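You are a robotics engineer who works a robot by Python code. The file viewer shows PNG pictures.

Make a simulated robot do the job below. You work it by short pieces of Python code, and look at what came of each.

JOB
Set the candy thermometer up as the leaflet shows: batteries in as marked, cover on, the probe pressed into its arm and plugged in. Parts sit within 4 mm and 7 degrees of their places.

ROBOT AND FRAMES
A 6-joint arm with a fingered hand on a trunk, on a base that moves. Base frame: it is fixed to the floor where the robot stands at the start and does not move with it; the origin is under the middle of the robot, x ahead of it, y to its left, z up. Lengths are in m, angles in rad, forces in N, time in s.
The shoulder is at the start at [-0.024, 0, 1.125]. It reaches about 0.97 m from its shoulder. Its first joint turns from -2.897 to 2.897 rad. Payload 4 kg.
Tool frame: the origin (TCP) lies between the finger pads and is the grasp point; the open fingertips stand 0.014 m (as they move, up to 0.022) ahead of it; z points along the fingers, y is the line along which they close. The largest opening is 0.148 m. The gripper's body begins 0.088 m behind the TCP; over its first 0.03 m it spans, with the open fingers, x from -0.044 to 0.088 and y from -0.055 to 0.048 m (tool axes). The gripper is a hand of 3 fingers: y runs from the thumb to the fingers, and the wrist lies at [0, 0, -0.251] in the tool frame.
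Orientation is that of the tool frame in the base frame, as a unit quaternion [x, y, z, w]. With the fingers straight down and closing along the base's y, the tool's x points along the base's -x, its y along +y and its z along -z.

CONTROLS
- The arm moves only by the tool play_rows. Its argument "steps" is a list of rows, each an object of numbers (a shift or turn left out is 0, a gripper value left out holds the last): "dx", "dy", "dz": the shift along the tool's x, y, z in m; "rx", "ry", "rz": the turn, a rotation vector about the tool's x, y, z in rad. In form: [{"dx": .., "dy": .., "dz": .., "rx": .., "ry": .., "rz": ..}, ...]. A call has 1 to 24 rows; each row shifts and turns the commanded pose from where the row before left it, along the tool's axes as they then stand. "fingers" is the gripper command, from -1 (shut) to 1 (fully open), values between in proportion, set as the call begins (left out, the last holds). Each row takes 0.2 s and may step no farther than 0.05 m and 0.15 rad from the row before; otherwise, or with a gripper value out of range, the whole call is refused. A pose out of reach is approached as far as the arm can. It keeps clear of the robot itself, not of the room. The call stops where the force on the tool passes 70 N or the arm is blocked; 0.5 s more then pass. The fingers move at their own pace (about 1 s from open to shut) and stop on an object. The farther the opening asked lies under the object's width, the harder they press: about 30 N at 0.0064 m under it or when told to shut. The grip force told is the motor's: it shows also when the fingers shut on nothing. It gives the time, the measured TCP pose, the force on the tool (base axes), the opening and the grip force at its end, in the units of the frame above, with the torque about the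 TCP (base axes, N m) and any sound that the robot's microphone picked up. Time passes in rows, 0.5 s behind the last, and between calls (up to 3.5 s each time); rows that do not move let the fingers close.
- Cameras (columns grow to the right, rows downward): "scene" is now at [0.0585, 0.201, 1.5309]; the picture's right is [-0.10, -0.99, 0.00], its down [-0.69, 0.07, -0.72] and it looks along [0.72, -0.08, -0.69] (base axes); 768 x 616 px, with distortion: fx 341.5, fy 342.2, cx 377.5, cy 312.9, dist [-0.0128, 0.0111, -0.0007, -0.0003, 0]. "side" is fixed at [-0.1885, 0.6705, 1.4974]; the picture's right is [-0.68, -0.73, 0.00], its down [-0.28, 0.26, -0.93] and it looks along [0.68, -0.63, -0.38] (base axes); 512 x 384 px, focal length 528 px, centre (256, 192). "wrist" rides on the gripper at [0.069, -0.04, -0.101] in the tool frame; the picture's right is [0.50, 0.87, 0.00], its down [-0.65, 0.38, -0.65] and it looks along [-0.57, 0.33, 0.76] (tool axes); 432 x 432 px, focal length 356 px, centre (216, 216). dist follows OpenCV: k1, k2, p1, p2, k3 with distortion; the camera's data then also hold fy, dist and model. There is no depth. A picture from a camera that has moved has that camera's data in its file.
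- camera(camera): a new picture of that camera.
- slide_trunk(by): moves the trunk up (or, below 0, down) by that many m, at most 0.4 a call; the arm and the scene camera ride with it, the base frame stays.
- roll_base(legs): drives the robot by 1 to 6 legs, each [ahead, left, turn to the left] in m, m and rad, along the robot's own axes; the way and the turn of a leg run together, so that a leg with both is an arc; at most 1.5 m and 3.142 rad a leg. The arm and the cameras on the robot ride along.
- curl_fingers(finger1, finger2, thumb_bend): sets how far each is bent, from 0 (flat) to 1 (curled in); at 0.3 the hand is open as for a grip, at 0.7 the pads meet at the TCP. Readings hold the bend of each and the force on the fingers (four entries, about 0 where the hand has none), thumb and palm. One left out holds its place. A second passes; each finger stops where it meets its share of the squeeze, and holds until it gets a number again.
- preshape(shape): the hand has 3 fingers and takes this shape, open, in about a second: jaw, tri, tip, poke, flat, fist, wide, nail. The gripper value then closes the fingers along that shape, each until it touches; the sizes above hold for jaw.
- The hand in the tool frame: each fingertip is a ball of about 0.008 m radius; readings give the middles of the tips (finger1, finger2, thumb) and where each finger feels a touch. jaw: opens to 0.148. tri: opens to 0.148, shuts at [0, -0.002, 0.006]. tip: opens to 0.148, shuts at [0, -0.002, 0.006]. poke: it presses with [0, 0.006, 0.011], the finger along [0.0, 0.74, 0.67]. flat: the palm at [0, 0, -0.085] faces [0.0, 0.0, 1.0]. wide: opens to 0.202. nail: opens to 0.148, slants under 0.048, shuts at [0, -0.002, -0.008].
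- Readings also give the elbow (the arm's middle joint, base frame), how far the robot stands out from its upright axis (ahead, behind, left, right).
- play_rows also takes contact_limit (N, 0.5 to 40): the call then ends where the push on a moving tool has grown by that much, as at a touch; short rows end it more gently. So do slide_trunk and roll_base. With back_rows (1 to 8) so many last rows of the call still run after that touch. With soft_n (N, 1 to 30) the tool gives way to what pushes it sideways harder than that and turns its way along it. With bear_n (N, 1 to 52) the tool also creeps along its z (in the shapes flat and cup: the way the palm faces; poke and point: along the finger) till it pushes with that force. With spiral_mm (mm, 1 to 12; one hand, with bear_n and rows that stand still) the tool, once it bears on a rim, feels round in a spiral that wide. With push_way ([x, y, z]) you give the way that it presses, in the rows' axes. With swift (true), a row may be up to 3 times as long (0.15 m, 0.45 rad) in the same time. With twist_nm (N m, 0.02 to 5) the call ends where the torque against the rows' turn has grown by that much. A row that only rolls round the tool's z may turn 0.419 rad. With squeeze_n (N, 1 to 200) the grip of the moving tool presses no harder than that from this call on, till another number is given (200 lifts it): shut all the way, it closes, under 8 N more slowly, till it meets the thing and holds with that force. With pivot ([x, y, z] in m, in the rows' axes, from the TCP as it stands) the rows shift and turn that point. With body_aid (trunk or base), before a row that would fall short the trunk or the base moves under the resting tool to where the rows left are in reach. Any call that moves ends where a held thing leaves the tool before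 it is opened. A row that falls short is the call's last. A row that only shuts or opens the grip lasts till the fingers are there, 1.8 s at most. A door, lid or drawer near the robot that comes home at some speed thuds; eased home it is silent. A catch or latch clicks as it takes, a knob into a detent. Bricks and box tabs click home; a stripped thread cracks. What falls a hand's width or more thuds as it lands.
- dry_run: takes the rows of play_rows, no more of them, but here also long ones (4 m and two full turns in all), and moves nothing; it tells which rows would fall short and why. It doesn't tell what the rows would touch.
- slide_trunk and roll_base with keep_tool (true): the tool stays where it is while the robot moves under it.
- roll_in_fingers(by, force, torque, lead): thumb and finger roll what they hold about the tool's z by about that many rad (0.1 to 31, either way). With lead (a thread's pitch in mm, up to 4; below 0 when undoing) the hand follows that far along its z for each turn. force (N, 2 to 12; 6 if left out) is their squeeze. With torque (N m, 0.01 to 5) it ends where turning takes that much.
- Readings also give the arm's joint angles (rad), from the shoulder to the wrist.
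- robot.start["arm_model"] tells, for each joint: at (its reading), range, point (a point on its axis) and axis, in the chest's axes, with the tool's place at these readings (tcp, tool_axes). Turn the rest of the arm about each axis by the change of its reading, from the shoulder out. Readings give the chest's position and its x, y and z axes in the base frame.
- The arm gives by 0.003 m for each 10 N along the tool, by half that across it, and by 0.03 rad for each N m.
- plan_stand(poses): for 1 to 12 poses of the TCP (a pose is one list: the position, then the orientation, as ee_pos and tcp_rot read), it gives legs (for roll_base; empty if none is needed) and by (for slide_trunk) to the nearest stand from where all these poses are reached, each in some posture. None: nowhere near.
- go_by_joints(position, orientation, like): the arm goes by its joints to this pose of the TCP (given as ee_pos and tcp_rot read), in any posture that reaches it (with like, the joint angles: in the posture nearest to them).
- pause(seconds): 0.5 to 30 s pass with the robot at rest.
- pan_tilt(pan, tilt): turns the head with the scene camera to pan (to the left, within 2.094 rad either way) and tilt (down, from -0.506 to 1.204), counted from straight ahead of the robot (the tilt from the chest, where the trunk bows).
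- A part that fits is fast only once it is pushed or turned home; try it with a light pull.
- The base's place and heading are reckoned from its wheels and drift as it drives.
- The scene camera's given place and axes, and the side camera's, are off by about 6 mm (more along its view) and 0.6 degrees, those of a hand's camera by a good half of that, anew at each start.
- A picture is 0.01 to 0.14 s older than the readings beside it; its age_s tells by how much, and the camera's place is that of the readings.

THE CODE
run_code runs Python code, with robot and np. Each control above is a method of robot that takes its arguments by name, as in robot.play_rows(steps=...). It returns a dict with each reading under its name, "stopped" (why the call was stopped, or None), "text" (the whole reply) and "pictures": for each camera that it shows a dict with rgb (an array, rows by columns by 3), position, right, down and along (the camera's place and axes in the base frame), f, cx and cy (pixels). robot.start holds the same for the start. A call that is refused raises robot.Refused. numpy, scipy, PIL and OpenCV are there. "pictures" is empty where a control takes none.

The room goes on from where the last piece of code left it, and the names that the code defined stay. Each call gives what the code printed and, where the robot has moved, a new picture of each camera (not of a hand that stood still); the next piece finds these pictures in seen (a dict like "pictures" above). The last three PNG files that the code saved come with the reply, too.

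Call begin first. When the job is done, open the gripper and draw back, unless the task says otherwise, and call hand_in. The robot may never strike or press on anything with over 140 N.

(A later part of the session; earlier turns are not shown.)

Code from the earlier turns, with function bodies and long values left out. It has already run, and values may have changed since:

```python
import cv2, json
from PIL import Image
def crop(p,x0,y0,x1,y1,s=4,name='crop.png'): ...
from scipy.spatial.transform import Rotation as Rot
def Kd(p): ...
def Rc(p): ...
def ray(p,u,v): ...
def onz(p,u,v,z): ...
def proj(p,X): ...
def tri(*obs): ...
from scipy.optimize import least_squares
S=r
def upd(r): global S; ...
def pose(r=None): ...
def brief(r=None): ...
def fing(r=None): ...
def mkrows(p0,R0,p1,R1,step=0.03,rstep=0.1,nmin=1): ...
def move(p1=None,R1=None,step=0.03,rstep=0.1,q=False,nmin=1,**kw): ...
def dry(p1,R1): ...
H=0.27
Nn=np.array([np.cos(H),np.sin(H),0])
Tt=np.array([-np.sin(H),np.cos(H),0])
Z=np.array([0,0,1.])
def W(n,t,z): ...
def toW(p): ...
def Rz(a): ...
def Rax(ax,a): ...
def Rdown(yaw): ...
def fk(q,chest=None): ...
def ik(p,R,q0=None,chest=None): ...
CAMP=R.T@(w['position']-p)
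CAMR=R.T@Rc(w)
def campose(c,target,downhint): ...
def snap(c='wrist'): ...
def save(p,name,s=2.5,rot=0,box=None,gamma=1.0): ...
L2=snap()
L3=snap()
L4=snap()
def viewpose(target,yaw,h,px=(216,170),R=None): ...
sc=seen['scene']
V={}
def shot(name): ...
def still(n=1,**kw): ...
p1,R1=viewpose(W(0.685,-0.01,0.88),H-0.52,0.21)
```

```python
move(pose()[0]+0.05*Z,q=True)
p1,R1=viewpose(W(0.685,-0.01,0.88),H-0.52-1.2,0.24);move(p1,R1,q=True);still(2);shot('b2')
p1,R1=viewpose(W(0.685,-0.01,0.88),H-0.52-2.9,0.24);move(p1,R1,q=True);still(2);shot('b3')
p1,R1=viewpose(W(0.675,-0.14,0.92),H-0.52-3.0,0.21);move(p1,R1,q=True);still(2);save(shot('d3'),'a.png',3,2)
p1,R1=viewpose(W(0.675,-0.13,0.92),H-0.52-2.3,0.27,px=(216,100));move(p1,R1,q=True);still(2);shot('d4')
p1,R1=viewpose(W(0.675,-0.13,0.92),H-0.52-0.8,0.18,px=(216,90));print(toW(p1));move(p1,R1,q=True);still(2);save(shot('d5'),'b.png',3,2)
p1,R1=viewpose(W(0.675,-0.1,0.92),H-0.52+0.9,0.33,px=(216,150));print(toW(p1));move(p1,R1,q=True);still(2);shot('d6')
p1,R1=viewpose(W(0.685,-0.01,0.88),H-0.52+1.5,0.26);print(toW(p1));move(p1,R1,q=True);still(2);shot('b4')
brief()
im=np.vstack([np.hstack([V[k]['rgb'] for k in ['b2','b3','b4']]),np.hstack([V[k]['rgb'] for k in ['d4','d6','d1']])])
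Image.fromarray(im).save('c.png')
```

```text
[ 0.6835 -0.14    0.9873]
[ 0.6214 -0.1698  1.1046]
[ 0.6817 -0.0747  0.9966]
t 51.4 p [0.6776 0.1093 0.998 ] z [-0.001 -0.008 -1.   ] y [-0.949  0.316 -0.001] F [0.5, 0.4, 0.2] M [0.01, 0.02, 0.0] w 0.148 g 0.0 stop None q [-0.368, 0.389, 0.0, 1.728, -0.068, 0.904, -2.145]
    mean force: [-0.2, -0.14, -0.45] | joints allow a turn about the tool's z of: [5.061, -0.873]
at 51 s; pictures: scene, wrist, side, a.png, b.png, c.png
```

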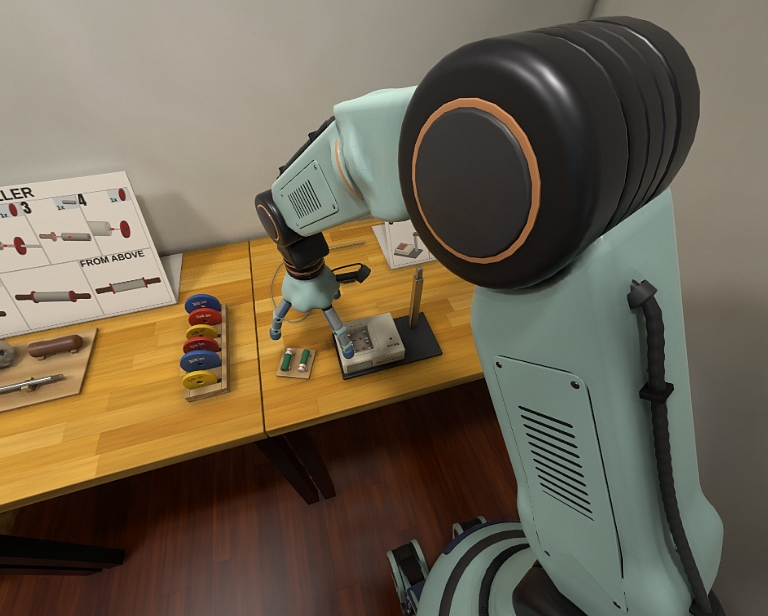

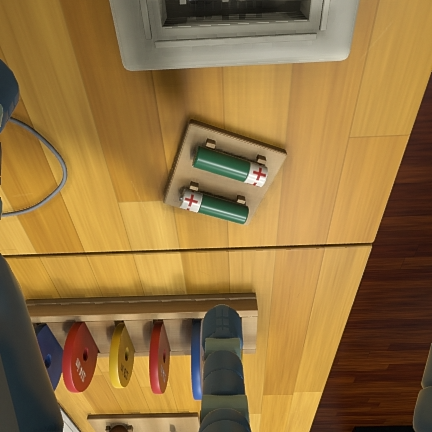

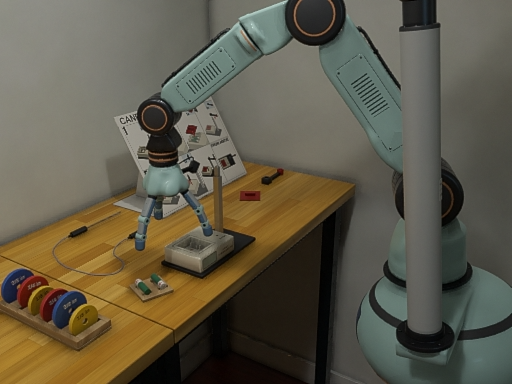

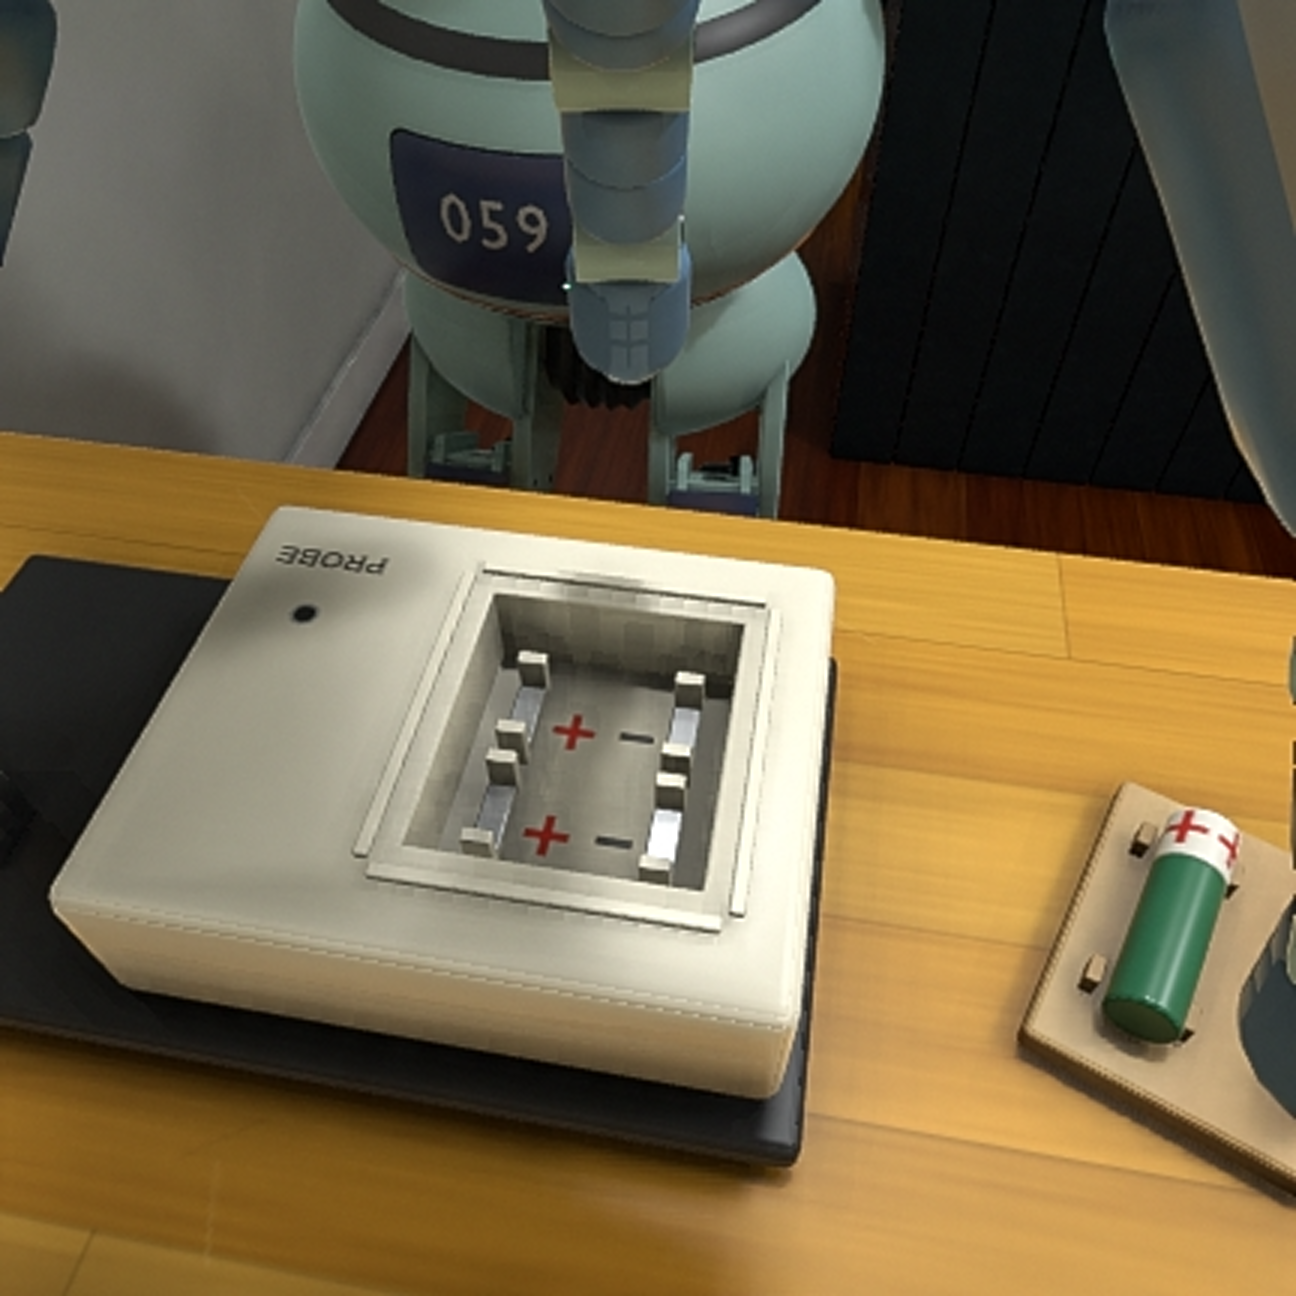

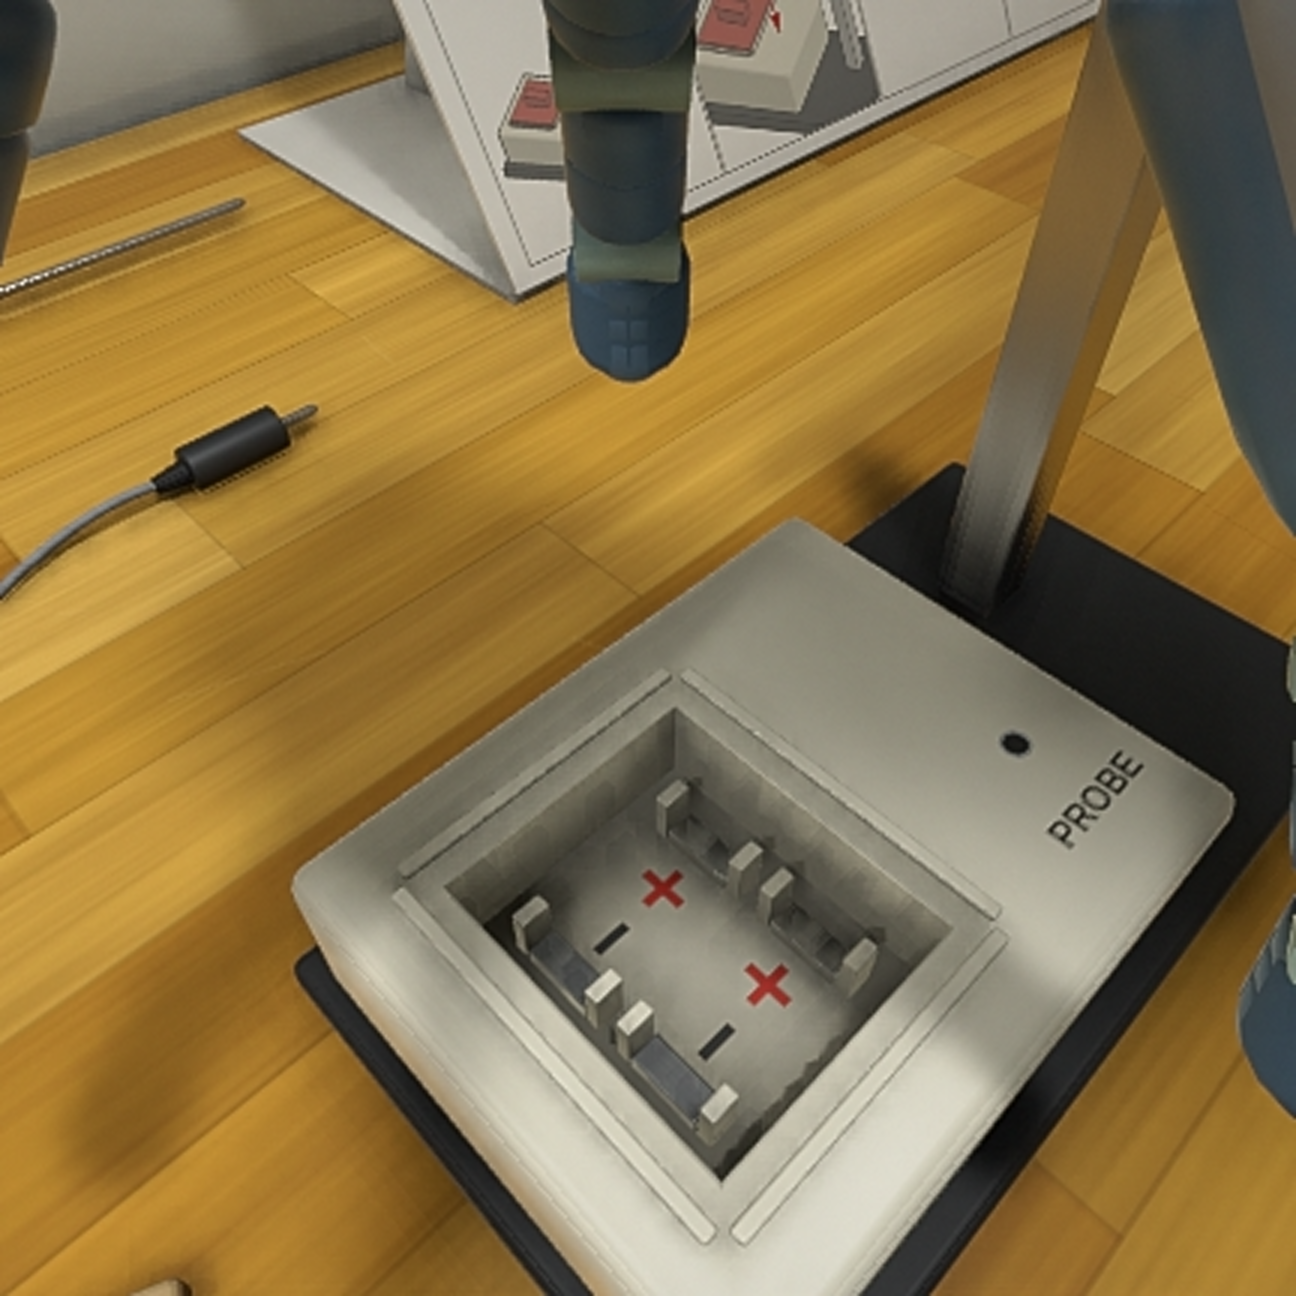

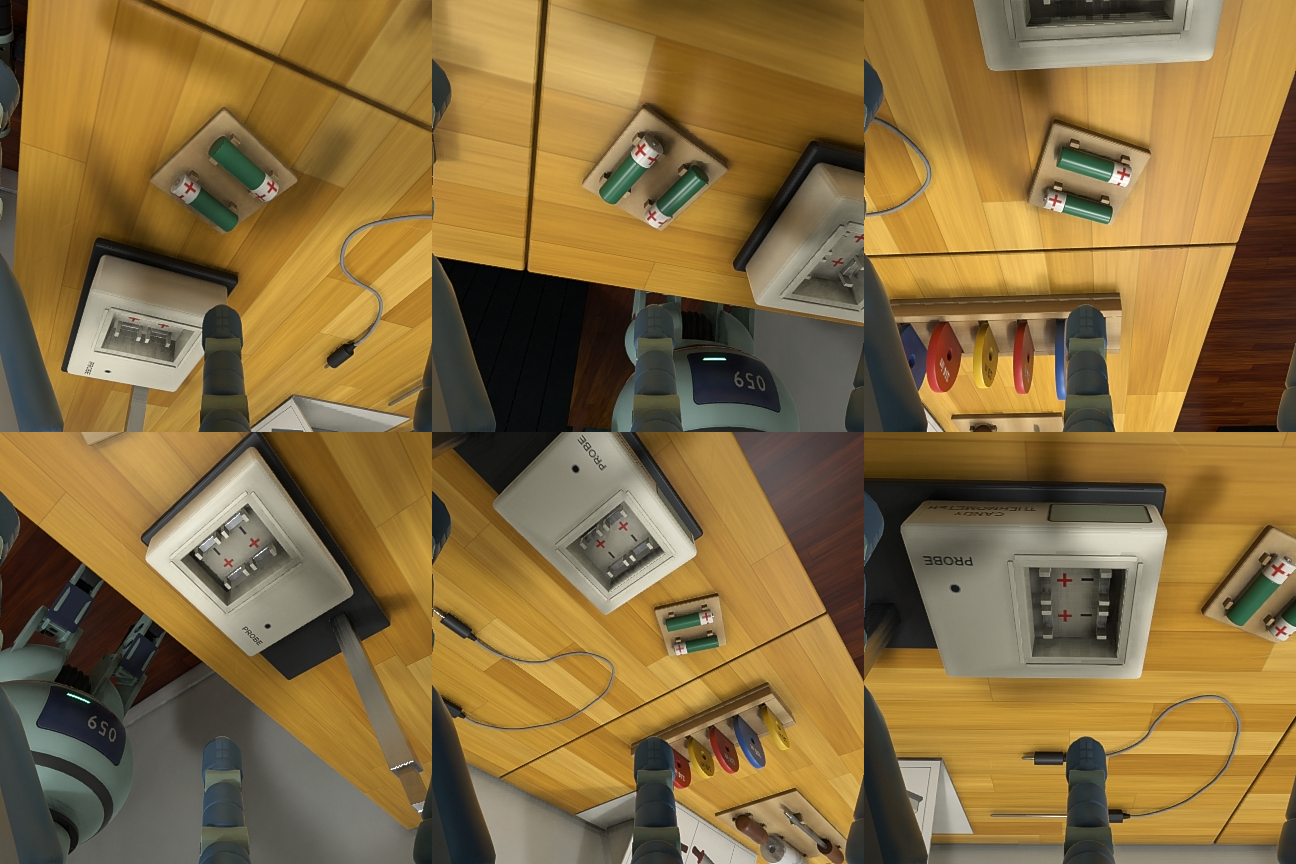

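```python
def D3(X,Y,s=3): return (431-((X+0.5)/s-0.5),431-((Y+0.5)/s-0.5))
def centroid(p,uv,kind,r=7):
    im=p['rgb'].astype(float);u,v=uv
    for it in range(3):
        u0,v0=int(round(u)),int(round(v))
        pa=im[v0-r:v0+r+1,u0-r:u0+r+1]
        if kind=='red': s=(pa[...,0]-pa[...,1])/(pa.sum(2)+30)
        else: s=-pa.sum(2)
        yy,xx=np.mgrid[-r:r+1,-r:r+1]
        m=(xx**2+yy**2)<=r*r+1
        bg=np.median(s[m&((xx**2+yy**2)>(r-2)**2)]);w=np.clip(s-bg-0.3*(s[m].max()-bg),0,None)*m
        u=u0+(w*xx).sum()/w.sum();v=v0+(w*yy).sum()/w.sum()
    return u,v
init={'sock':{'d1':D3(1022,825),'d2':D3(721,495),'d3':D3(303,613),'d5':D3(1015,743)},
'pF':{'d1':D3(692,744),'d2':D3(575,745),'d3':D3(546,835),'d5':D3(662,888)},
'pN':{'d1':D3(693,851),'d2':D3(695,748),'d3':D3(573,732),'d5':D3(768,985)},
'mF':{'d1':D3(628,746),'d2':D3(574,799),'d3':D3(613,841),'d5':D3(611,937)},
'mN':{'d1':D3(625,852),'d2':D3(699,800),'d3':D3(636,737),'d5':D3(716,1042)}}
PT={}
for k,o in init.items():
    X,e=tri(*[(V[v],*uv) for v,uv in o.items()]);PT[k]=X;print(k,toW(X),e)
OBS=[]
for k in init:
    vs=['d1','d2','d3','d4','d5','d6']+(['b2'] if k=='sock' else [])
    if k[0]=='m': vs=['d1','d3','d4','d5']
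    for v in vs:
        uv=init[k].get(v,proj(V[v],PT[k])[0])
        c=centroid(V[v],uv,'red' if k[0]=='p' else 'dark',9 if k[0]=='p' else 8)
        OBS.append((k,v,c));print(k,v,np.round(uv,1),np.round(c,1))
```

```text
sock [ 0.6577 -0.2084  0.9332] [0.0022, 0.0005, 0.0023, 0.0014]
pF [ 0.6895 -0.1516  0.9135] [0.0025, 0.0007, 0.0027, 0.0015]
pN [ 0.6642 -0.1513  0.913 ] [0.0027, 0.0008, 0.0027, 0.0014]
mF [ 0.689  -0.1383  0.9137] [0.0027, 0.0008, 0.0028, 0.0015]
mN [ 0.6638 -0.138   0.9136] [0.0026, 0.0008, 0.0027, 0.0016]
sock d1 [ 90.7 156.3] [ 90.7 156.1]
sock d2 [191.  266.3] [190.8 266.2]
sock d3 [330.3 227. ] [330.  226.9]
sock d4 [266.3 190.3] [267.3 193.7]
sock d5 [ 93.  183.7] [ 92.9 183.5]
sock d6 [136.2  38.3] [143.1  36.5]
sock b2 [106.3 371.6] [107.2 371.9]
pF d1 [200.7 183.3] [200.6 183.3]
pF d2 [239.7 183. ] [239.6 182.8]
pF d3 [249.3 153. ] [249.5 152.9]
pF d4 [252.1 106.4] [254.  110.3]
pF d5 [210.7 135.3] [210.5 135.3]
pF d6 [163.  112.8] [168.2 111.4]
pN d1 [200.3 147.7] [200.2 147.7]
pN d2 [199.7 182. ] [199.6 182.1]
pN d3 [240.3 187.3] [240.1 187.3]
pN d4 [226.4 126.6] [228.  130.4]
pN d5 [175.3 103. ] [175.5 103.2]
pN d6 [185.3  94.9] [190.8  93.8]
mF d1 [222.  182.7] [222.3 182.5]
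mF d3 [227. 151.] [227.1 150.6]
mF d4 [240.3  94. ] [242.   97.6]
mF d5 [227.7 119. ] [227.8 118.5]
mN d1 [223.  147.3] [223.7 147. ]
mN d3 [219.3 185.7] [219.4 185.4]
mN d4 [214.5 115.3] [215.3 118.4]
mN d5 [192.7  84. ] [192.8  84.1]
at 51 s; pictures: none, as the robot has not moved
```

```python
def corr(p,x):
    q=dict(p);R=Rc(p)
    q['position']=np.array(p['position'])+R@x[:3]
    R2=R@Rot.from_rotvec(x[3:6]).as_matrix()
    q['right'],q['down'],q['along']=R2.T
    q['cx']=p['cx']-0.5;q['cy']=p['cy']-0.5
    if len(x)>6: q['f']=p['f']*(1+x[6])
    return q
def BA(OBS,PT,usef=False):
    keys=sorted(set(o[0] for o in OBS))
    def f(x):
        res=[];cs={v:corr(V[v],x[:7]) for v in set(o[1] for o in OBS)}
        for k,v,c in OBS:
            i=keys.index(k);res+=list(proj(cs[v],x[7+3*i:10+3*i])[0]-c)
        return np.r_[res,x[:3]/0.004*0.4,x[3:6]/0.006*0.4,x[6]/(0.01 if usef else 1e-5)*0.4]
    s=least_squares(f,np.r_[np.zeros(7),np.concatenate([PT[k] for k in keys])],x_scale=0.001)
    cov=np.linalg.inv(s.jac.T@s.jac)*0.16
    print('x',s.x[:7],'sd',np.sqrt(np.diag(cov))[:7],'rms',np.sqrt(np.mean(s.fun[:-7]**2)))
    return s.x[:7],{k:s.x[7+3*i:10+3*i] for i,k in enumerate(keys)},s.fun[:-7].reshape(-1,2)
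XC,PT2,res=BA(OBS,PT)
for o,r_ in zip(OBS,res): print(o[0],o[1],r_.round(2))
for k in PT2: print(k,toW(PT2[k]))
_=BA(OBS,PT,True)
for k,p in V.items():
    pp,R=p['tool'];print(k,R.T@(p['position']-pp),Rot.from_matrix(CAMR.T@R.T@Rc(p)).as_rotvec(),p['S']['robot x, y, heading'],p['S']['chest position'])
```

```text
x [-0.0034 -0.0004 -0.0044  0.0049  0.002  -0.0004  0.    ] sd [0.0003 0.0026 0.0029 0.0012 0.0014 0.0017 0.    ] rms 0.5067628520720614
sock d1 [0.82 0.22]
sock d2 [-0.    0.82]
sock d3 [0.55 0.65]
sock d4 [0.02 0.53]
sock d5 [-0.46 -0.28]
sock d6 [-1.    0.59]
sock b2 [-0.04 -2.14]
pF d1 [ 0.19 -0.14]
pF d2 [0.07 0.12]
pF d3 [0.46 0.15]
pF d4 [-0.16 -0.21]
pF d5 [-0.33 -0.6 ]
pF d6 [-0.81  0.79]
pN d1 [ 0.18 -0.06]
pN d2 [0.12 0.09]
pN d3 [0.57 0.16]
pN d4 [-0.12 -0.12]
pN d5 [-0.22 -0.61]
pN d6 [-0.71  0.58]
mF d1 [-0.07  0.39]
mF d3 [0.1  0.08]
mF d4 [ 0.14 -0.19]
mF d5 [-0.19 -0.39]
mN d1 [-0.08  0.35]
mN d3 [-0.01  0.12]
mN d4 [0.68 0.08]
mN d5 [-0.06 -0.62]
mF [ 0.6878 -0.1387  0.9097]
mN [ 0.6617 -0.1382  0.9096]
pF [ 0.6881 -0.1527  0.9094]
pN [ 0.662  -0.1523  0.9093]
sock [ 0.655  -0.2109  0.931 ]
x [-0.003  -0.0034 -0.0056  0.007  -0.0003  0.0007  0.021 ] sd [0.0004 0.0027 0.0029 0.0013 0.0015 0.0017 0.005 ] rms 0.4279903958084193
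d1 [ 0.0696 -0.0404 -0.1028] [-0.001   0.0003  0.0026] [0.287, -0.1835, 0.27] [0.2347, -0.1958, 1.13]
d2 [ 0.0707 -0.0408 -0.1001] [0.     0.     0.0007] [0.287, -0.1835, 0.27] [0.2348, -0.1957, 1.13]
b1 [ 0.0699 -0.0397 -0.0995] [ 0.0015 -0.0028  0.0028] [0.2871, -0.1835, 0.27] [0.2347, -0.1958, 1.13]
b2 [ 0.0693 -0.0406 -0.1016] [-0.0025  0.0017  0.0007] [0.287, -0.1835, 0.27] [0.2347, -0.1958, 1.13]
b3 [ 0.0689 -0.0417 -0.101 ] [-0.0003 -0.0006  0.0008] [0.287, -0.1835, 0.27] [0.2348, -0.1958, 1.13]
d3 [ 0.0688 -0.0419 -0.1004] [-0.0011 -0.0011  0.0021] [0.287, -0.1836, 0.27] [0.2347, -0.1958, 1.13]
d4 [ 0.0684 -0.0409 -0.1008] [-0.0015  0.0008  0.0013] [0.287, -0.1835, 0.27] [0.2347, -0.1958, 1.13]
d5 [ 0.071  -0.0383 -0.0995] [-0.0015 -0.0027  0.0012] [0.287, -0.1835, 0.27] [0.2347, -0.1958, 1.13]
d6 [ 0.0689 -0.038  -0.1023] [ 0.0011 -0.0006  0.0028] [0.287, -0.1835, 0.27] [0.2348, -0.1958, 1.13]
b4 [ 0.066  -0.0395 -0.1   ] [-0.0018 -0.001  -0.0002] [0.287, -0.1835, 0.27] [0.2348, -0.1957, 1.13]
at 51 s; pictures: none, as the robot has not moved
```

```python
r=robot.camera(camera='wrist');print(r['text'],r.keys())
def camtool(p):
    R=Rc(p)@CAMR.T; return np.array(p['position'])-R@CAMP,R
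CAMP=np.mean([p['tool'][1].T@(p['position']-p['tool'][0]) for p in V.values()],0)
CAMR=CAMR@Rot.from_rotvec(np.mean([Rot.from_matrix(CAMR.T@p['tool'][1].T@Rc(p)).as_rotvec() for p in V.values()],0)).as_matrix()
print(CAMP,CAMR)
for d in [0,0,0,0.002,0.002,-0.002,-0.002,0.01,-0.01,0,0]:
    r=upd(robot.play_rows(steps=[{'dx':d}]))
    w=r['pictures'].get('wrist') or snap()
    print(d,r['ee_pos'],camtool(w)[0],fk(r['joint angles'])[0],r['tcp_rot'],w['along'],list(r['pictures']))
```

```text
taken dict_keys(['stopped', 'text', 'taken', 'pictures'])
[ 0.0692 -0.0402 -0.1008] [[ 0.5002 -0.6551 -0.5662]
 [ 0.8659  0.3784  0.3271]
 [-0.     -0.6539  0.7565]]
0 [0.6776, 0.1093, 0.9981] [0.6779 0.1126 0.9974] [0.6777 0.1097 0.9974] [-0.585, 0.811, -0.003, -0.003] [-0.1324  0.6351 -0.7609] []
0 [0.6775, 0.1093, 0.9981] [0.6779 0.1125 0.9974] [0.6776 0.1096 0.9974] [-0.585, 0.811, -0.003, -0.003] [-0.1324  0.6351 -0.7609] []
0 [0.6775, 0.1093, 0.9981] [0.6779 0.1125 0.9974] [0.6776 0.1096 0.9974] [-0.585, 0.811, -0.003, -0.003] [-0.1324  0.6351 -0.761 ] []
0.002 [0.6761, 0.1081, 0.9968] [0.6754 0.1092 0.9974] [0.6761 0.1081 0.9976] [-0.585, 0.811, -0.003, -0.003] [-0.1342  0.6359 -0.76  ] []
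0.002 [0.6763, 0.1052, 0.9968] [0.6758 0.1073 0.9967] [0.6755 0.1062 0.9978] [-0.585, 0.811, -0.003, -0.003] [-0.1336  0.635  -0.7609] []
-0.002 [0.6763, 0.1085, 0.9967] [0.6749 0.1091 0.9978] [0.6762 0.1082 0.9975] [-0.585, 0.811, -0.003, -0.003] [-0.133   0.6346 -0.7613] []
-0.002 [0.6775, 0.1089, 0.9969] [0.677  0.1109 0.9968] [0.6768 0.1099 0.9972] [-0.585, 0.811, -0.003, -0.003] [-0.1318  0.6348 -0.7613] []
0.01 [0.6744, 0.0997, 0.9983] [0.6728 0.1032 0.9978] [0.674  0.1019 0.9985] [-0.586, 0.81, -0.002, -0.001] [-0.1334  0.6361 -0.7601] []
-0.01 [0.6781, 0.1115, 0.9965] [0.6773 0.1131 0.9965] [0.6773 0.1118 0.9969] [-0.586, 0.811, -0.003, -0.002] [-0.1322  0.6345 -0.7615] []
0 [0.6778, 0.1111, 0.9966] [0.677  0.1128 0.9966] [0.6764 0.1109 0.9965] [-0.586, 0.811, -0.003, -0.002] [-0.1322  0.6351 -0.761 ] []
0 [0.6777, 0.111, 0.9966] [0.677  0.1127 0.9966] [0.6766 0.111  0.9975] [-0.585, 0.811, -0.002, -0.001] [-0.1323  0.6351 -0.7609] []
at 57 s; pictures: scene, wrist, side
```

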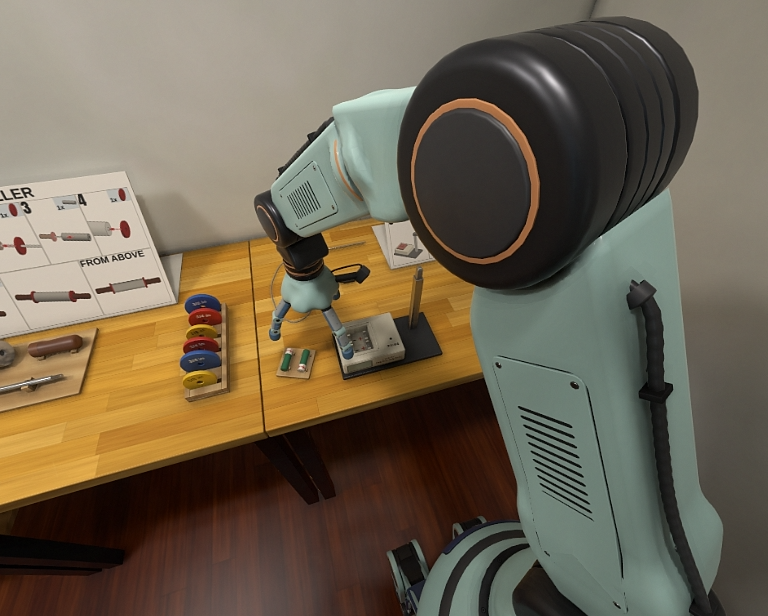

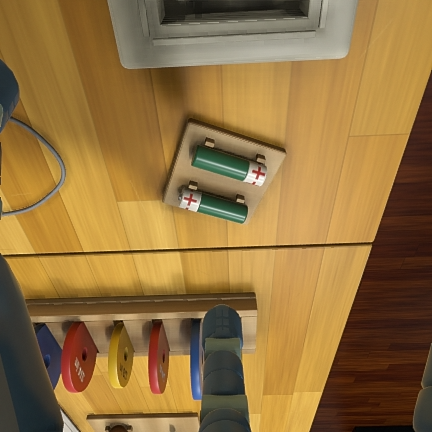

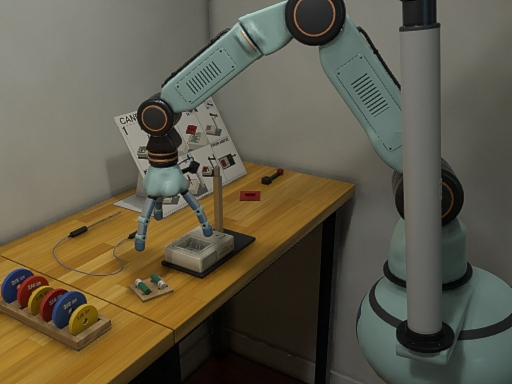

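```python
def C(v): return corr(V[v],XC)
def T3(**o):
    X,e=tri(*[(C(v),*D3(*uv)) for v,uv in o.items()]);return toW(X),e
print('bay FL',T3(d1=(538,618),d2=(461,829),d3=(703,889),d5=(443,887)))
print('bay FR',T3(d1=(792,621),d2=(493,612),d3=(402,846),d5=(675,707)))
print('bay NR',T3(d1=(801,890),d2=(784,615),d3=(496,594),d5=(951,934)))
print('bay NL',T3(d1=(503,884),d2=(806,836),d3=(745,626),d5=(721,1181)))
for nm,o in dict(L1=dict(d1=(583,680),d2=(521,806),d3=(655,864),d5=(531,909)),L2=dict(d1=(577,752),d2=(616,808),d3=(671,781),d5=(603,985)),L3=dict(d1=(574,782),d2=(654,808),d3=(676,751),d5=(635,1018)),L4=dict(d1=(569,866),d2=(750,809),d3=(690,680),d5=(719,1101)),
  R1=dict(d1=(744,682),d2=(537,669),d3=(477,836),d5=(672,793)),R2=dict(d1=(748,753),d2=(623,671),d3=(501,757),d5=(744,855)),R3=dict(d1=(749,784),d2=(657,671),d3=(510,727),d5=(776,882)),R4=dict(d1=(752,868),d2=(743,672),d3=(532,658),d5=(859,953))).items(): print(nm,T3(**o))
def ortho(p,c,size=0.12,res=0.00012):
    n=int(size/res);g=(np.arange(n)-n/2)*res
    nn,tt=np.meshgrid(c[0]-g,c[1]-g,indexing='ij')
    X=nn[...,None]*Nn+tt[...,None]*Tt+c[2]*Z
    Xc=(X-p['position'])@Rc(p)
    u=p['f']*Xc[...,0]/Xc[...,2]+p['cx'];v=p.get('fy',p['f'])*Xc[...,1]/Xc[...,2]+p['cy']
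    im=cv2.remap(p['rgb'],u.astype(np.float32),v.astype(np.float32),cv2.INTER_CUBIC)
    return im
def grid(im,c,size,step=0.01):
    n=im.shape[0];res=size/n;im=im.copy();ov=im.copy()
    for ax in (0,1):
        for k in range(int(np.ceil((c[ax]-size/2)/step)),int(np.floor((c[ax]+size/2)/step))+1):
            i=int(round(n/2+(c[ax]-k*step)/res))
            if ax==0: cv2.line(ov,(0,i),(n,i),(0,255,255),1);
            else: cv2.line(ov,(i,0),(i,n),(0,255,255),1)
    im=cv2.addWeighted(im,0.7,ov,0.3,0)
    for ax in (0,1):
        for k in range(int(np.ceil((c[ax]-size/2)/step)),int(np.floor((c[ax]+size/2)/step))+1):
            i=int(round(n/2+(c[ax]-k*step)/res))
            cv2.putText(im,'%d'%round(k*step*1000),(2,i-2) if ax==0 else (i+2,12),cv2.FONT_HERSHEY_SIMPLEX,0.4,(255,255,255),1,cv2.LINE_AA)
    return im
def orthos(vs,c,size,name,npx=640,step=0.01,cols=2):
    ims=[grid(ortho(C(v),c,size,size/npx*0.99999),c,size,step)[:npx,:npx] for v in vs]
    while len(ims)%cols: ims.append(0*ims[0])
    Image.fromarray(np.vstack([np.hstack(ims[i:i+cols]) for i in range(0,len(ims),cols)])).save(name)
orthos(['d1','d2','d3','d5'],(0.675,-0.145,0.931),0.1,'a.png')
orthos(['b1','b2','b3','b4'],(0.685,-0.01,0.897),0.1,'b.png')
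```

```text
bay FL (array([ 0.7064, -0.1192,  0.9305]), [0.0006, 0.0003, 0.0004, 0.0004])
bay FR (array([ 0.7058, -0.1737,  0.9298]), [0.0004, 0.0003, 0.0003, 0.0001])
bay NR (array([ 0.6428, -0.1713,  0.9303]), [0.0012, 0.0008, 0.0006, 0.0006])
bay NL (array([ 0.6437, -0.1179,  0.9302]), [0.0001, 0.0004, 0.0005, 0.0005])
L1 (array([ 0.6972, -0.1292,  0.9211]), [0.0003, 0.0006, 0.0007, 0.0004])
L2 (array([ 0.6786, -0.1288,  0.9211]), [0.0004, 0.0006, 0.0006, 0.0003])
L3 (array([ 0.6712, -0.1286,  0.9211]), [0.0002, 0.0007, 0.0006, 0.0001])
L4 (array([ 0.6526, -0.1284,  0.9211]), [0.0003, 0.0008, 0.0008, 0.0003])
R1 (array([ 0.6965, -0.1637,  0.9212]), [0.0003, 0.0007, 0.0007, 0.0002])
R2 (array([ 0.6781, -0.1634,  0.9211]), [0.0003, 0.0007, 0.0006, 0.0004])
R3 (array([ 0.6706, -0.1633,  0.9212]), [0.0003, 0.0007, 0.0006, 0.0003])
R4 (array([ 0.652 , -0.1628,  0.9214]), [0.0004, 0.0007, 0.0006, 0.0003])
at 57 s; pictures: a.png, b.png
```

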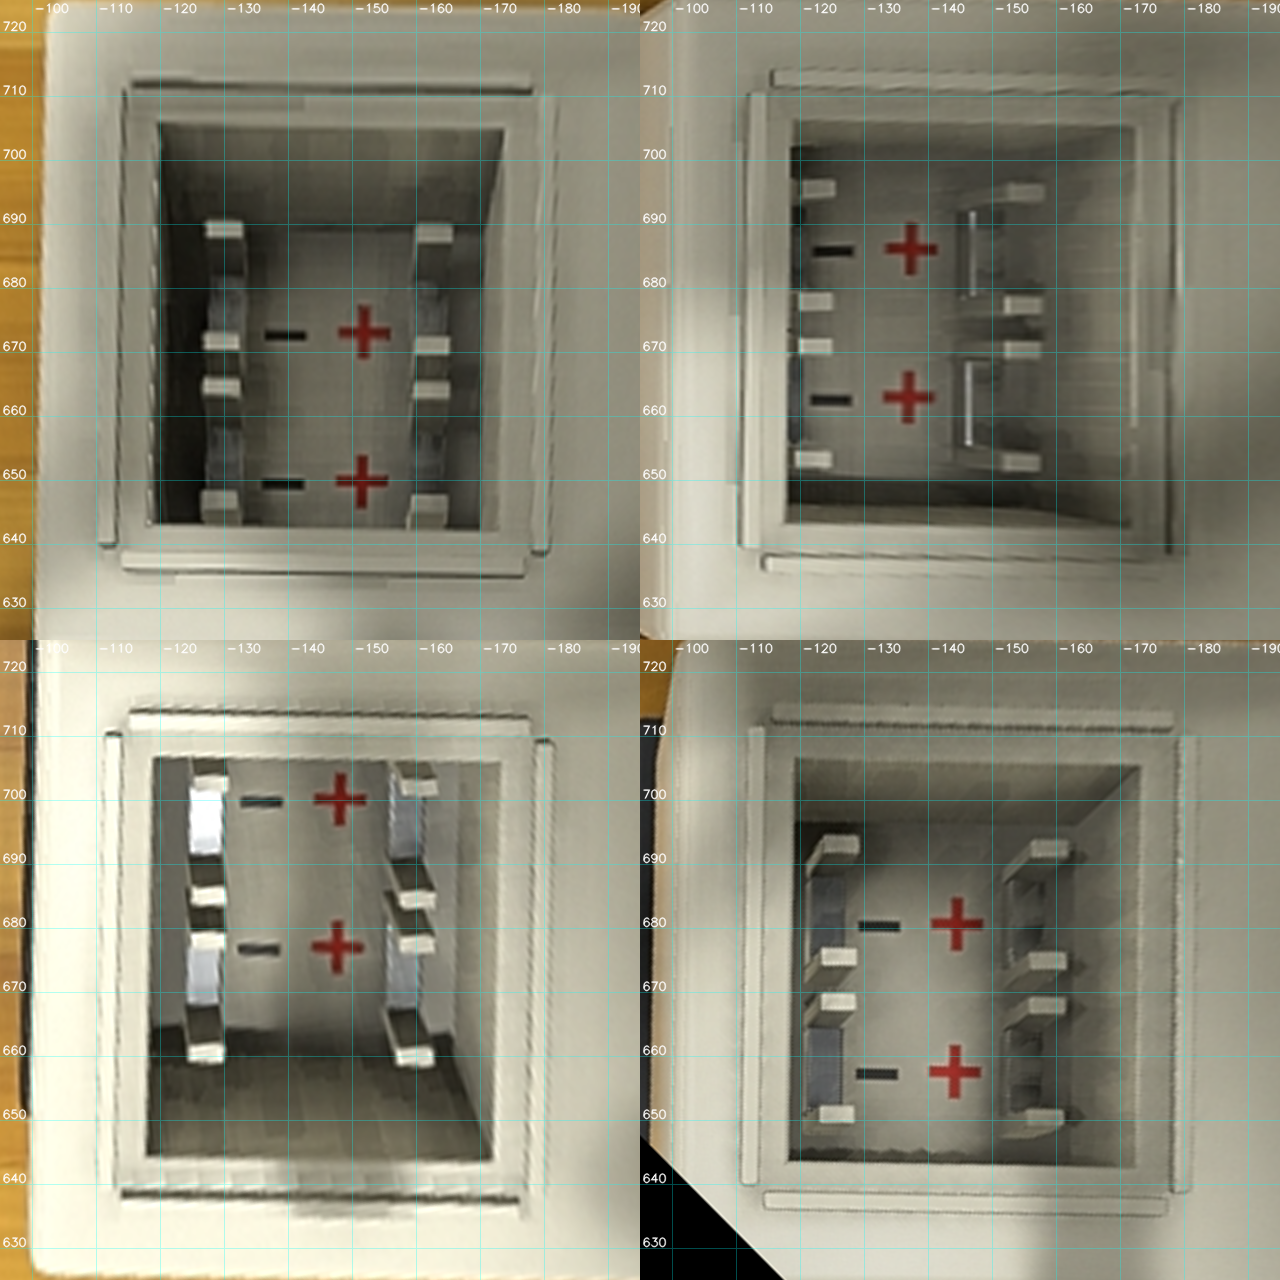

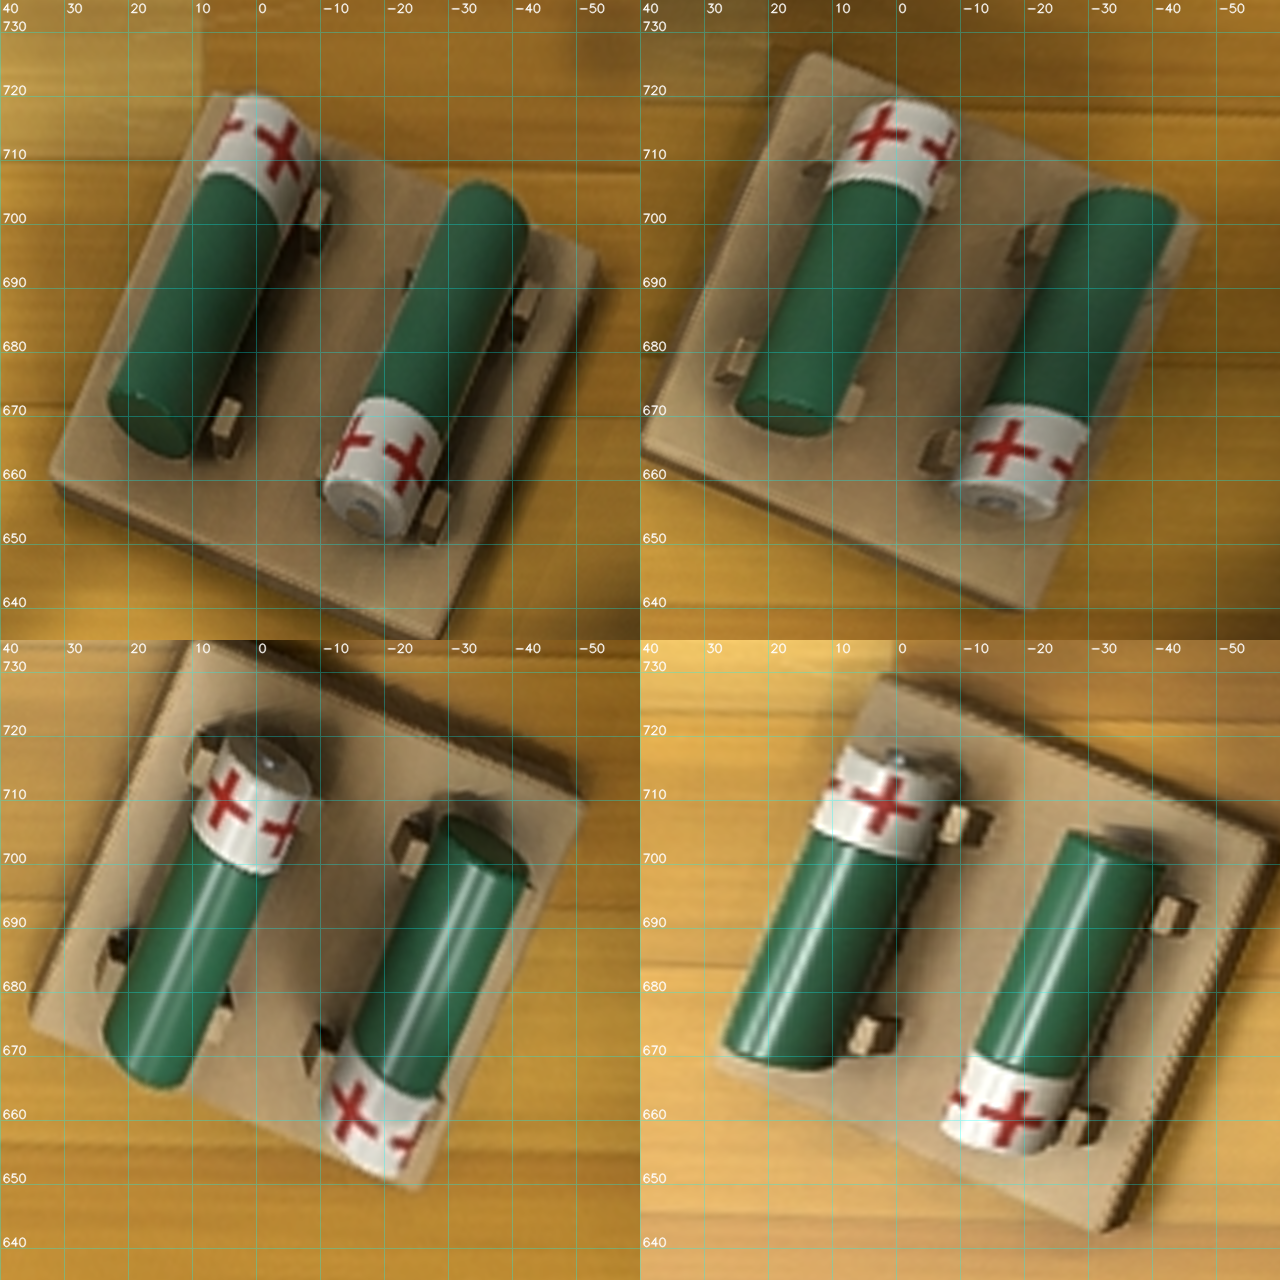

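```python
move(W(0.70,0.0,1.05),Rdown(H),q=True)
ims=[]
for sh in ['jaw','tip','nail']:
    upd(robot.preshape(shape=sh))
    for g in [-0.3,-0.5,-0.65,-0.8,-1]:
        still(4,fingers=g,squeeze_n=8)
        print(sh,g,S['gripper_width'],S['grip_force']);fing()
        if g in(-0.65,-1): ims.append(snap()['rgb'])
    still(1,fingers=-0.5)
Image.fromarray(np.vstack([np.hstack(ims[0::2]),np.hstack(ims[1::2])])).save('a.png')
```

```text
jaw -0.3 0.0528 0.1
bend [0.56, 0.56, 0.56] ff [0.0, 0.0, 0.0, 0.1, 0.0, 0.0] tips [[0.0292, 0.017, 0.007], [-0.0295, 0.017, 0.0056], [0.0005, -0.0341, 0.0052]]
jaw -0.5 0.0358 0.0
bend [0.6, 0.6, 0.61] ff [0.1, 0.1, 0.0, 0.1, 0.0, 0.0] tips [[0.0227, 0.0131, 0.0061], [-0.0225, 0.013, 0.0064], [-0.0008, -0.0275, 0.0065]]
jaw -0.65 0.0254 0.0
bend [0.63, 0.63, 0.63] ff [0.0, 0.0, 0.0, 0.0, 0.1, 0.0] tips [[0.0185, 0.0103, 0.0068], [-0.0179, 0.0099, 0.0062], [-0.0004, -0.021, 0.0065]]
jaw -0.8 0.0144 0.0
bend [0.66, 0.66, 0.66] ff [0.0, 0.0, 0.1, 0.1, 0.0, 0.0] tips [[0.0132, 0.0082, 0.0055], [-0.0138, 0.0081, 0.0061], [0.0005, -0.0146, 0.0067]]
jaw -1 0.0 8.2
bend [0.7, 0.7, 0.7] ff [0.0, 0.0, 0.0, 0.0, 0.1, 0.0] tips [[0.0062, 0.0044, 0.0062], [-0.0062, 0.0038, 0.006], [-0.0001, -0.006, 0.0062]]
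tip -0.3 0.051 0.0
bend [0.56, 0.56, 0.56] ff [0.1, 0.0, 0.1, 0.1, 0.0, 0.0] tips [[0.0282, 0.0169, 0.0063], [-0.0281, 0.0168, 0.0065], [-0.0003, -0.0335, 0.0065]]
tip -0.5 0.0359 0.1
bend [0.6, 0.6, 0.6] ff [0.1, 0.0, 0.0, 0.1, 0.1, 0.0] tips [[0.0222, 0.0134, 0.0064], [-0.0219, 0.0142, 0.0057], [0.0005, -0.0261, 0.0058]]
tip -0.65 0.0251 0.0
bend [0.63, 0.63, 0.63] ff [0.1, 0.1, 0.1, 0.1, 0.1, 0.1] tips [[0.0181, 0.0101, 0.0063], [-0.0195, 0.0104, 0.0064], [-0.0001, -0.0208, 0.0054]]
tip -0.8 0.0139 0.1
bend [0.66, 0.66, 0.66] ff [0.1, 0.1, 0.0, 0.0, 0.1, 0.0] tips [[0.013, 0.0073, 0.0061], [-0.0131, 0.0076, 0.0057], [0.0002, -0.0152, 0.0058]]
tip -1 0.0 8.1
bend [0.7, 0.7, 0.7] ff [0.1, 0.0, 0.0, 0.0, 0.0, 0.0] tips [[0.0059, 0.0039, 0.0071], [-0.0057, 0.0035, 0.0068], [-0.0002, -0.0052, 0.0072]]
nail -0.3 0.0512 0.0
bend [0.59, 0.59, 0.48] ff [0.0, 0.0, 0.1, 0.0, 0.0, 0.0] tips [[0.0287, 0.0177, -0.0054], [-0.0293, 0.0176, -0.0059], [0.0003, -0.0339, -0.006]]
nail -0.5 0.0379 0.1
bend [0.64, 0.64, 0.54] ff [0.1, 0.1, 0.1, 0.0, 0.0, 0.0] tips [[0.0227, 0.0142, -0.0075], [-0.0234, 0.0132, -0.008], [0.0, -0.0255, -0.0078]]
nail -0.65 0.0256 0.1
bend [0.68, 0.69, 0.56] ff [0.1, 0.0, 0.1, 0.0, 0.0, 0.0] tips [[0.0183, 0.0106, -0.0078], [-0.018, 0.0103, -0.0081], [0.0, -0.0212, -0.0076]]
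nail -0.8 0.0145 0.0
bend [0.72, 0.72, 0.59] ff [0.0, 0.1, 0.0, 0.0, 0.0, 0.0] tips [[0.0134, 0.0073, -0.0085], [-0.0133, 0.0067, -0.0089], [0.0009, -0.0149, -0.0077]]
nail -1 0.0 8.0
bend [0.74, 0.75, 0.65] ff [0.0, 0.0, 0.0, 0.0, 0.0, 0.1] tips [[0.0072, 0.0047, -0.0069], [-0.0058, 0.0038, -0.0081], [0.0, -0.0057, -0.0072]]
at 90 s; pictures: scene, wrist, side, a.png
```

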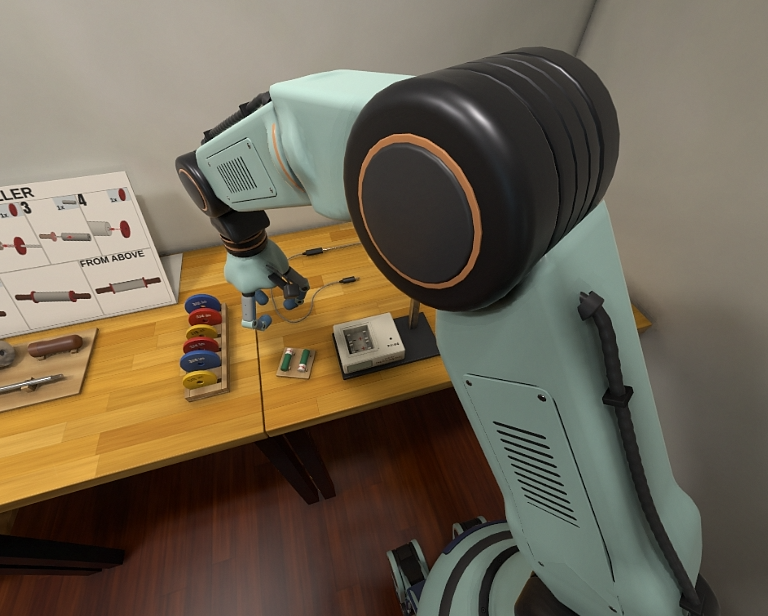

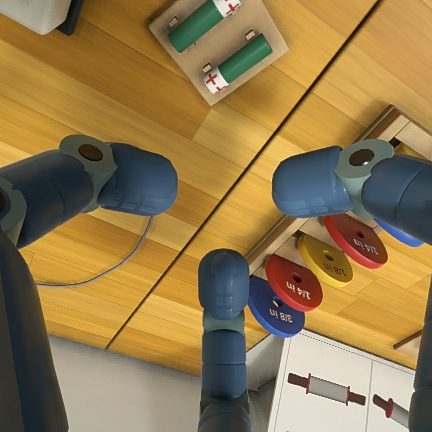

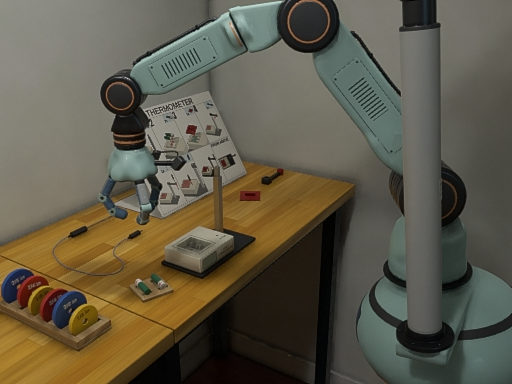

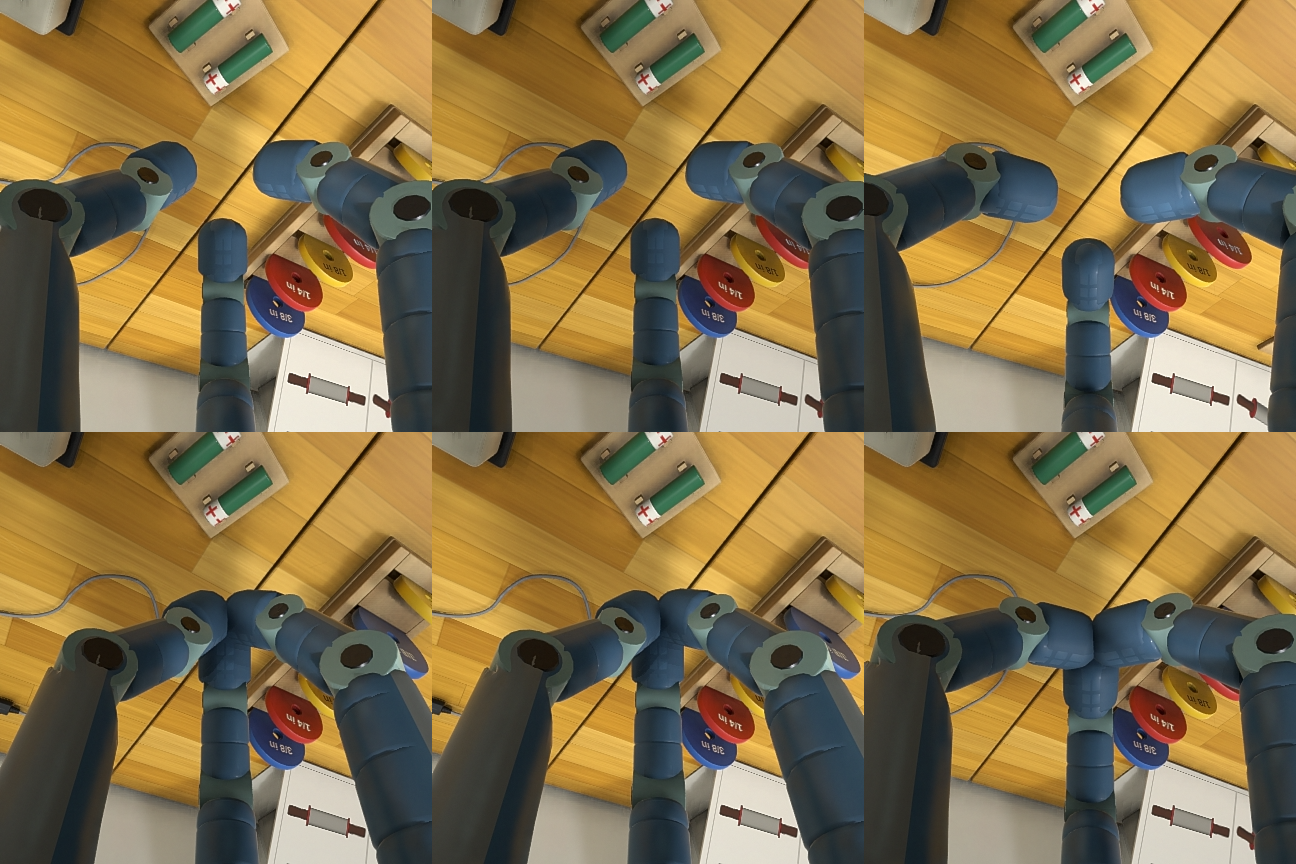

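```python
upd(robot.preshape(shape='tip'))
def fromortho(v,c,size,npx,X,Y,col=0,row=0):
    res=size/npx
    Pw=W(c[0]+(npx/2-(Y-row*npx))*res,c[1]+(npx/2-(X-col*npx))*res,c[2])
    return proj(C(v),Pw)[0]
def TO(vs,c,size,pts,npx=640,cols=2):
    o=[]
    for X,Y in pts:
        col,row=int(X//npx),int(Y//npx);v=vs[row*cols+col]
        o.append((C(v),*fromortho(v,c,size,npx,X,Y,col,row)))
    X,e=tri(*o);return toW(X),e
vs=['b1','b2','b3','b4'];c=(0.685,-0.01,0.897)
print('peg LR near',TO(vs,c,0.1,[(229,415),(850,403),(219,1025),(866,1033)]))
print('peg LR far',TO(vs,c,0.1,[(319,206),(938,196),(954,823)]))
print('peg RR far',TO(vs,c,0.1,[(529,299),(1168,913)]))
print('peg RR near',TO(vs,c,0.1,[(436,506),(1074,1128)]))
print('nub R',TO(vs,c,0.1,[(361,516),(996,504)]))
print('nub L',TO(vs,c,0.1,[(268,764),(897,760)]))
print('plus L',TO(vs,c,0.1,[(282,148),(944,152),(283,831),(887,806)]))
print('plus R',TO(vs,c,0.1,[(406,463),(1071,468),(412,1146),(1015,1119)]))
print('plank corner',TO(vs,c,0.1,[(202,165),(768,145),(897,750)]))
print('tray corner',TO(vs,c,0.1,[(598,255),(1200,222),(585,800)]))
```

```text
peg LR near (array([0.6728, 0.0055, 0.8944]), [0.0012, 0.0002, 0.0, 0.0012])
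peg LR far (array([ 0.7058, -0.0087,  0.8945]), [0.0013, 0.0005, 0.0014])
peg RR far (array([ 0.6915, -0.0423,  0.8945]), [0.0014, 0.0014])
peg RR near (array([ 0.6579, -0.0276,  0.8952]), [0.0011, 0.0011])
nub R (array([ 0.6561, -0.0167,  0.8949]), [0.0005, 0.0005])
nub L (array([ 0.7162, -0.0015,  0.8985]), [0.0003, 0.0003])
plus L (array([ 0.7082, -0.0036,  0.9024]), [0.0012, 0.0007, 0.0003, 0.0007])
plus R (array([ 0.6605, -0.0229,  0.9024]), [0.001, 0.0006, 0.0001, 0.0006])
plank corner (array([0.7204, 0.0111, 0.8822]), [0.0018, 0.0018, 0.0001])
tray corner (array([ 0.7039, -0.0561,  0.8866]), [0.0002, 0.0004, 0.0002])
at 91 s; pictures: scene, wrist, side
```

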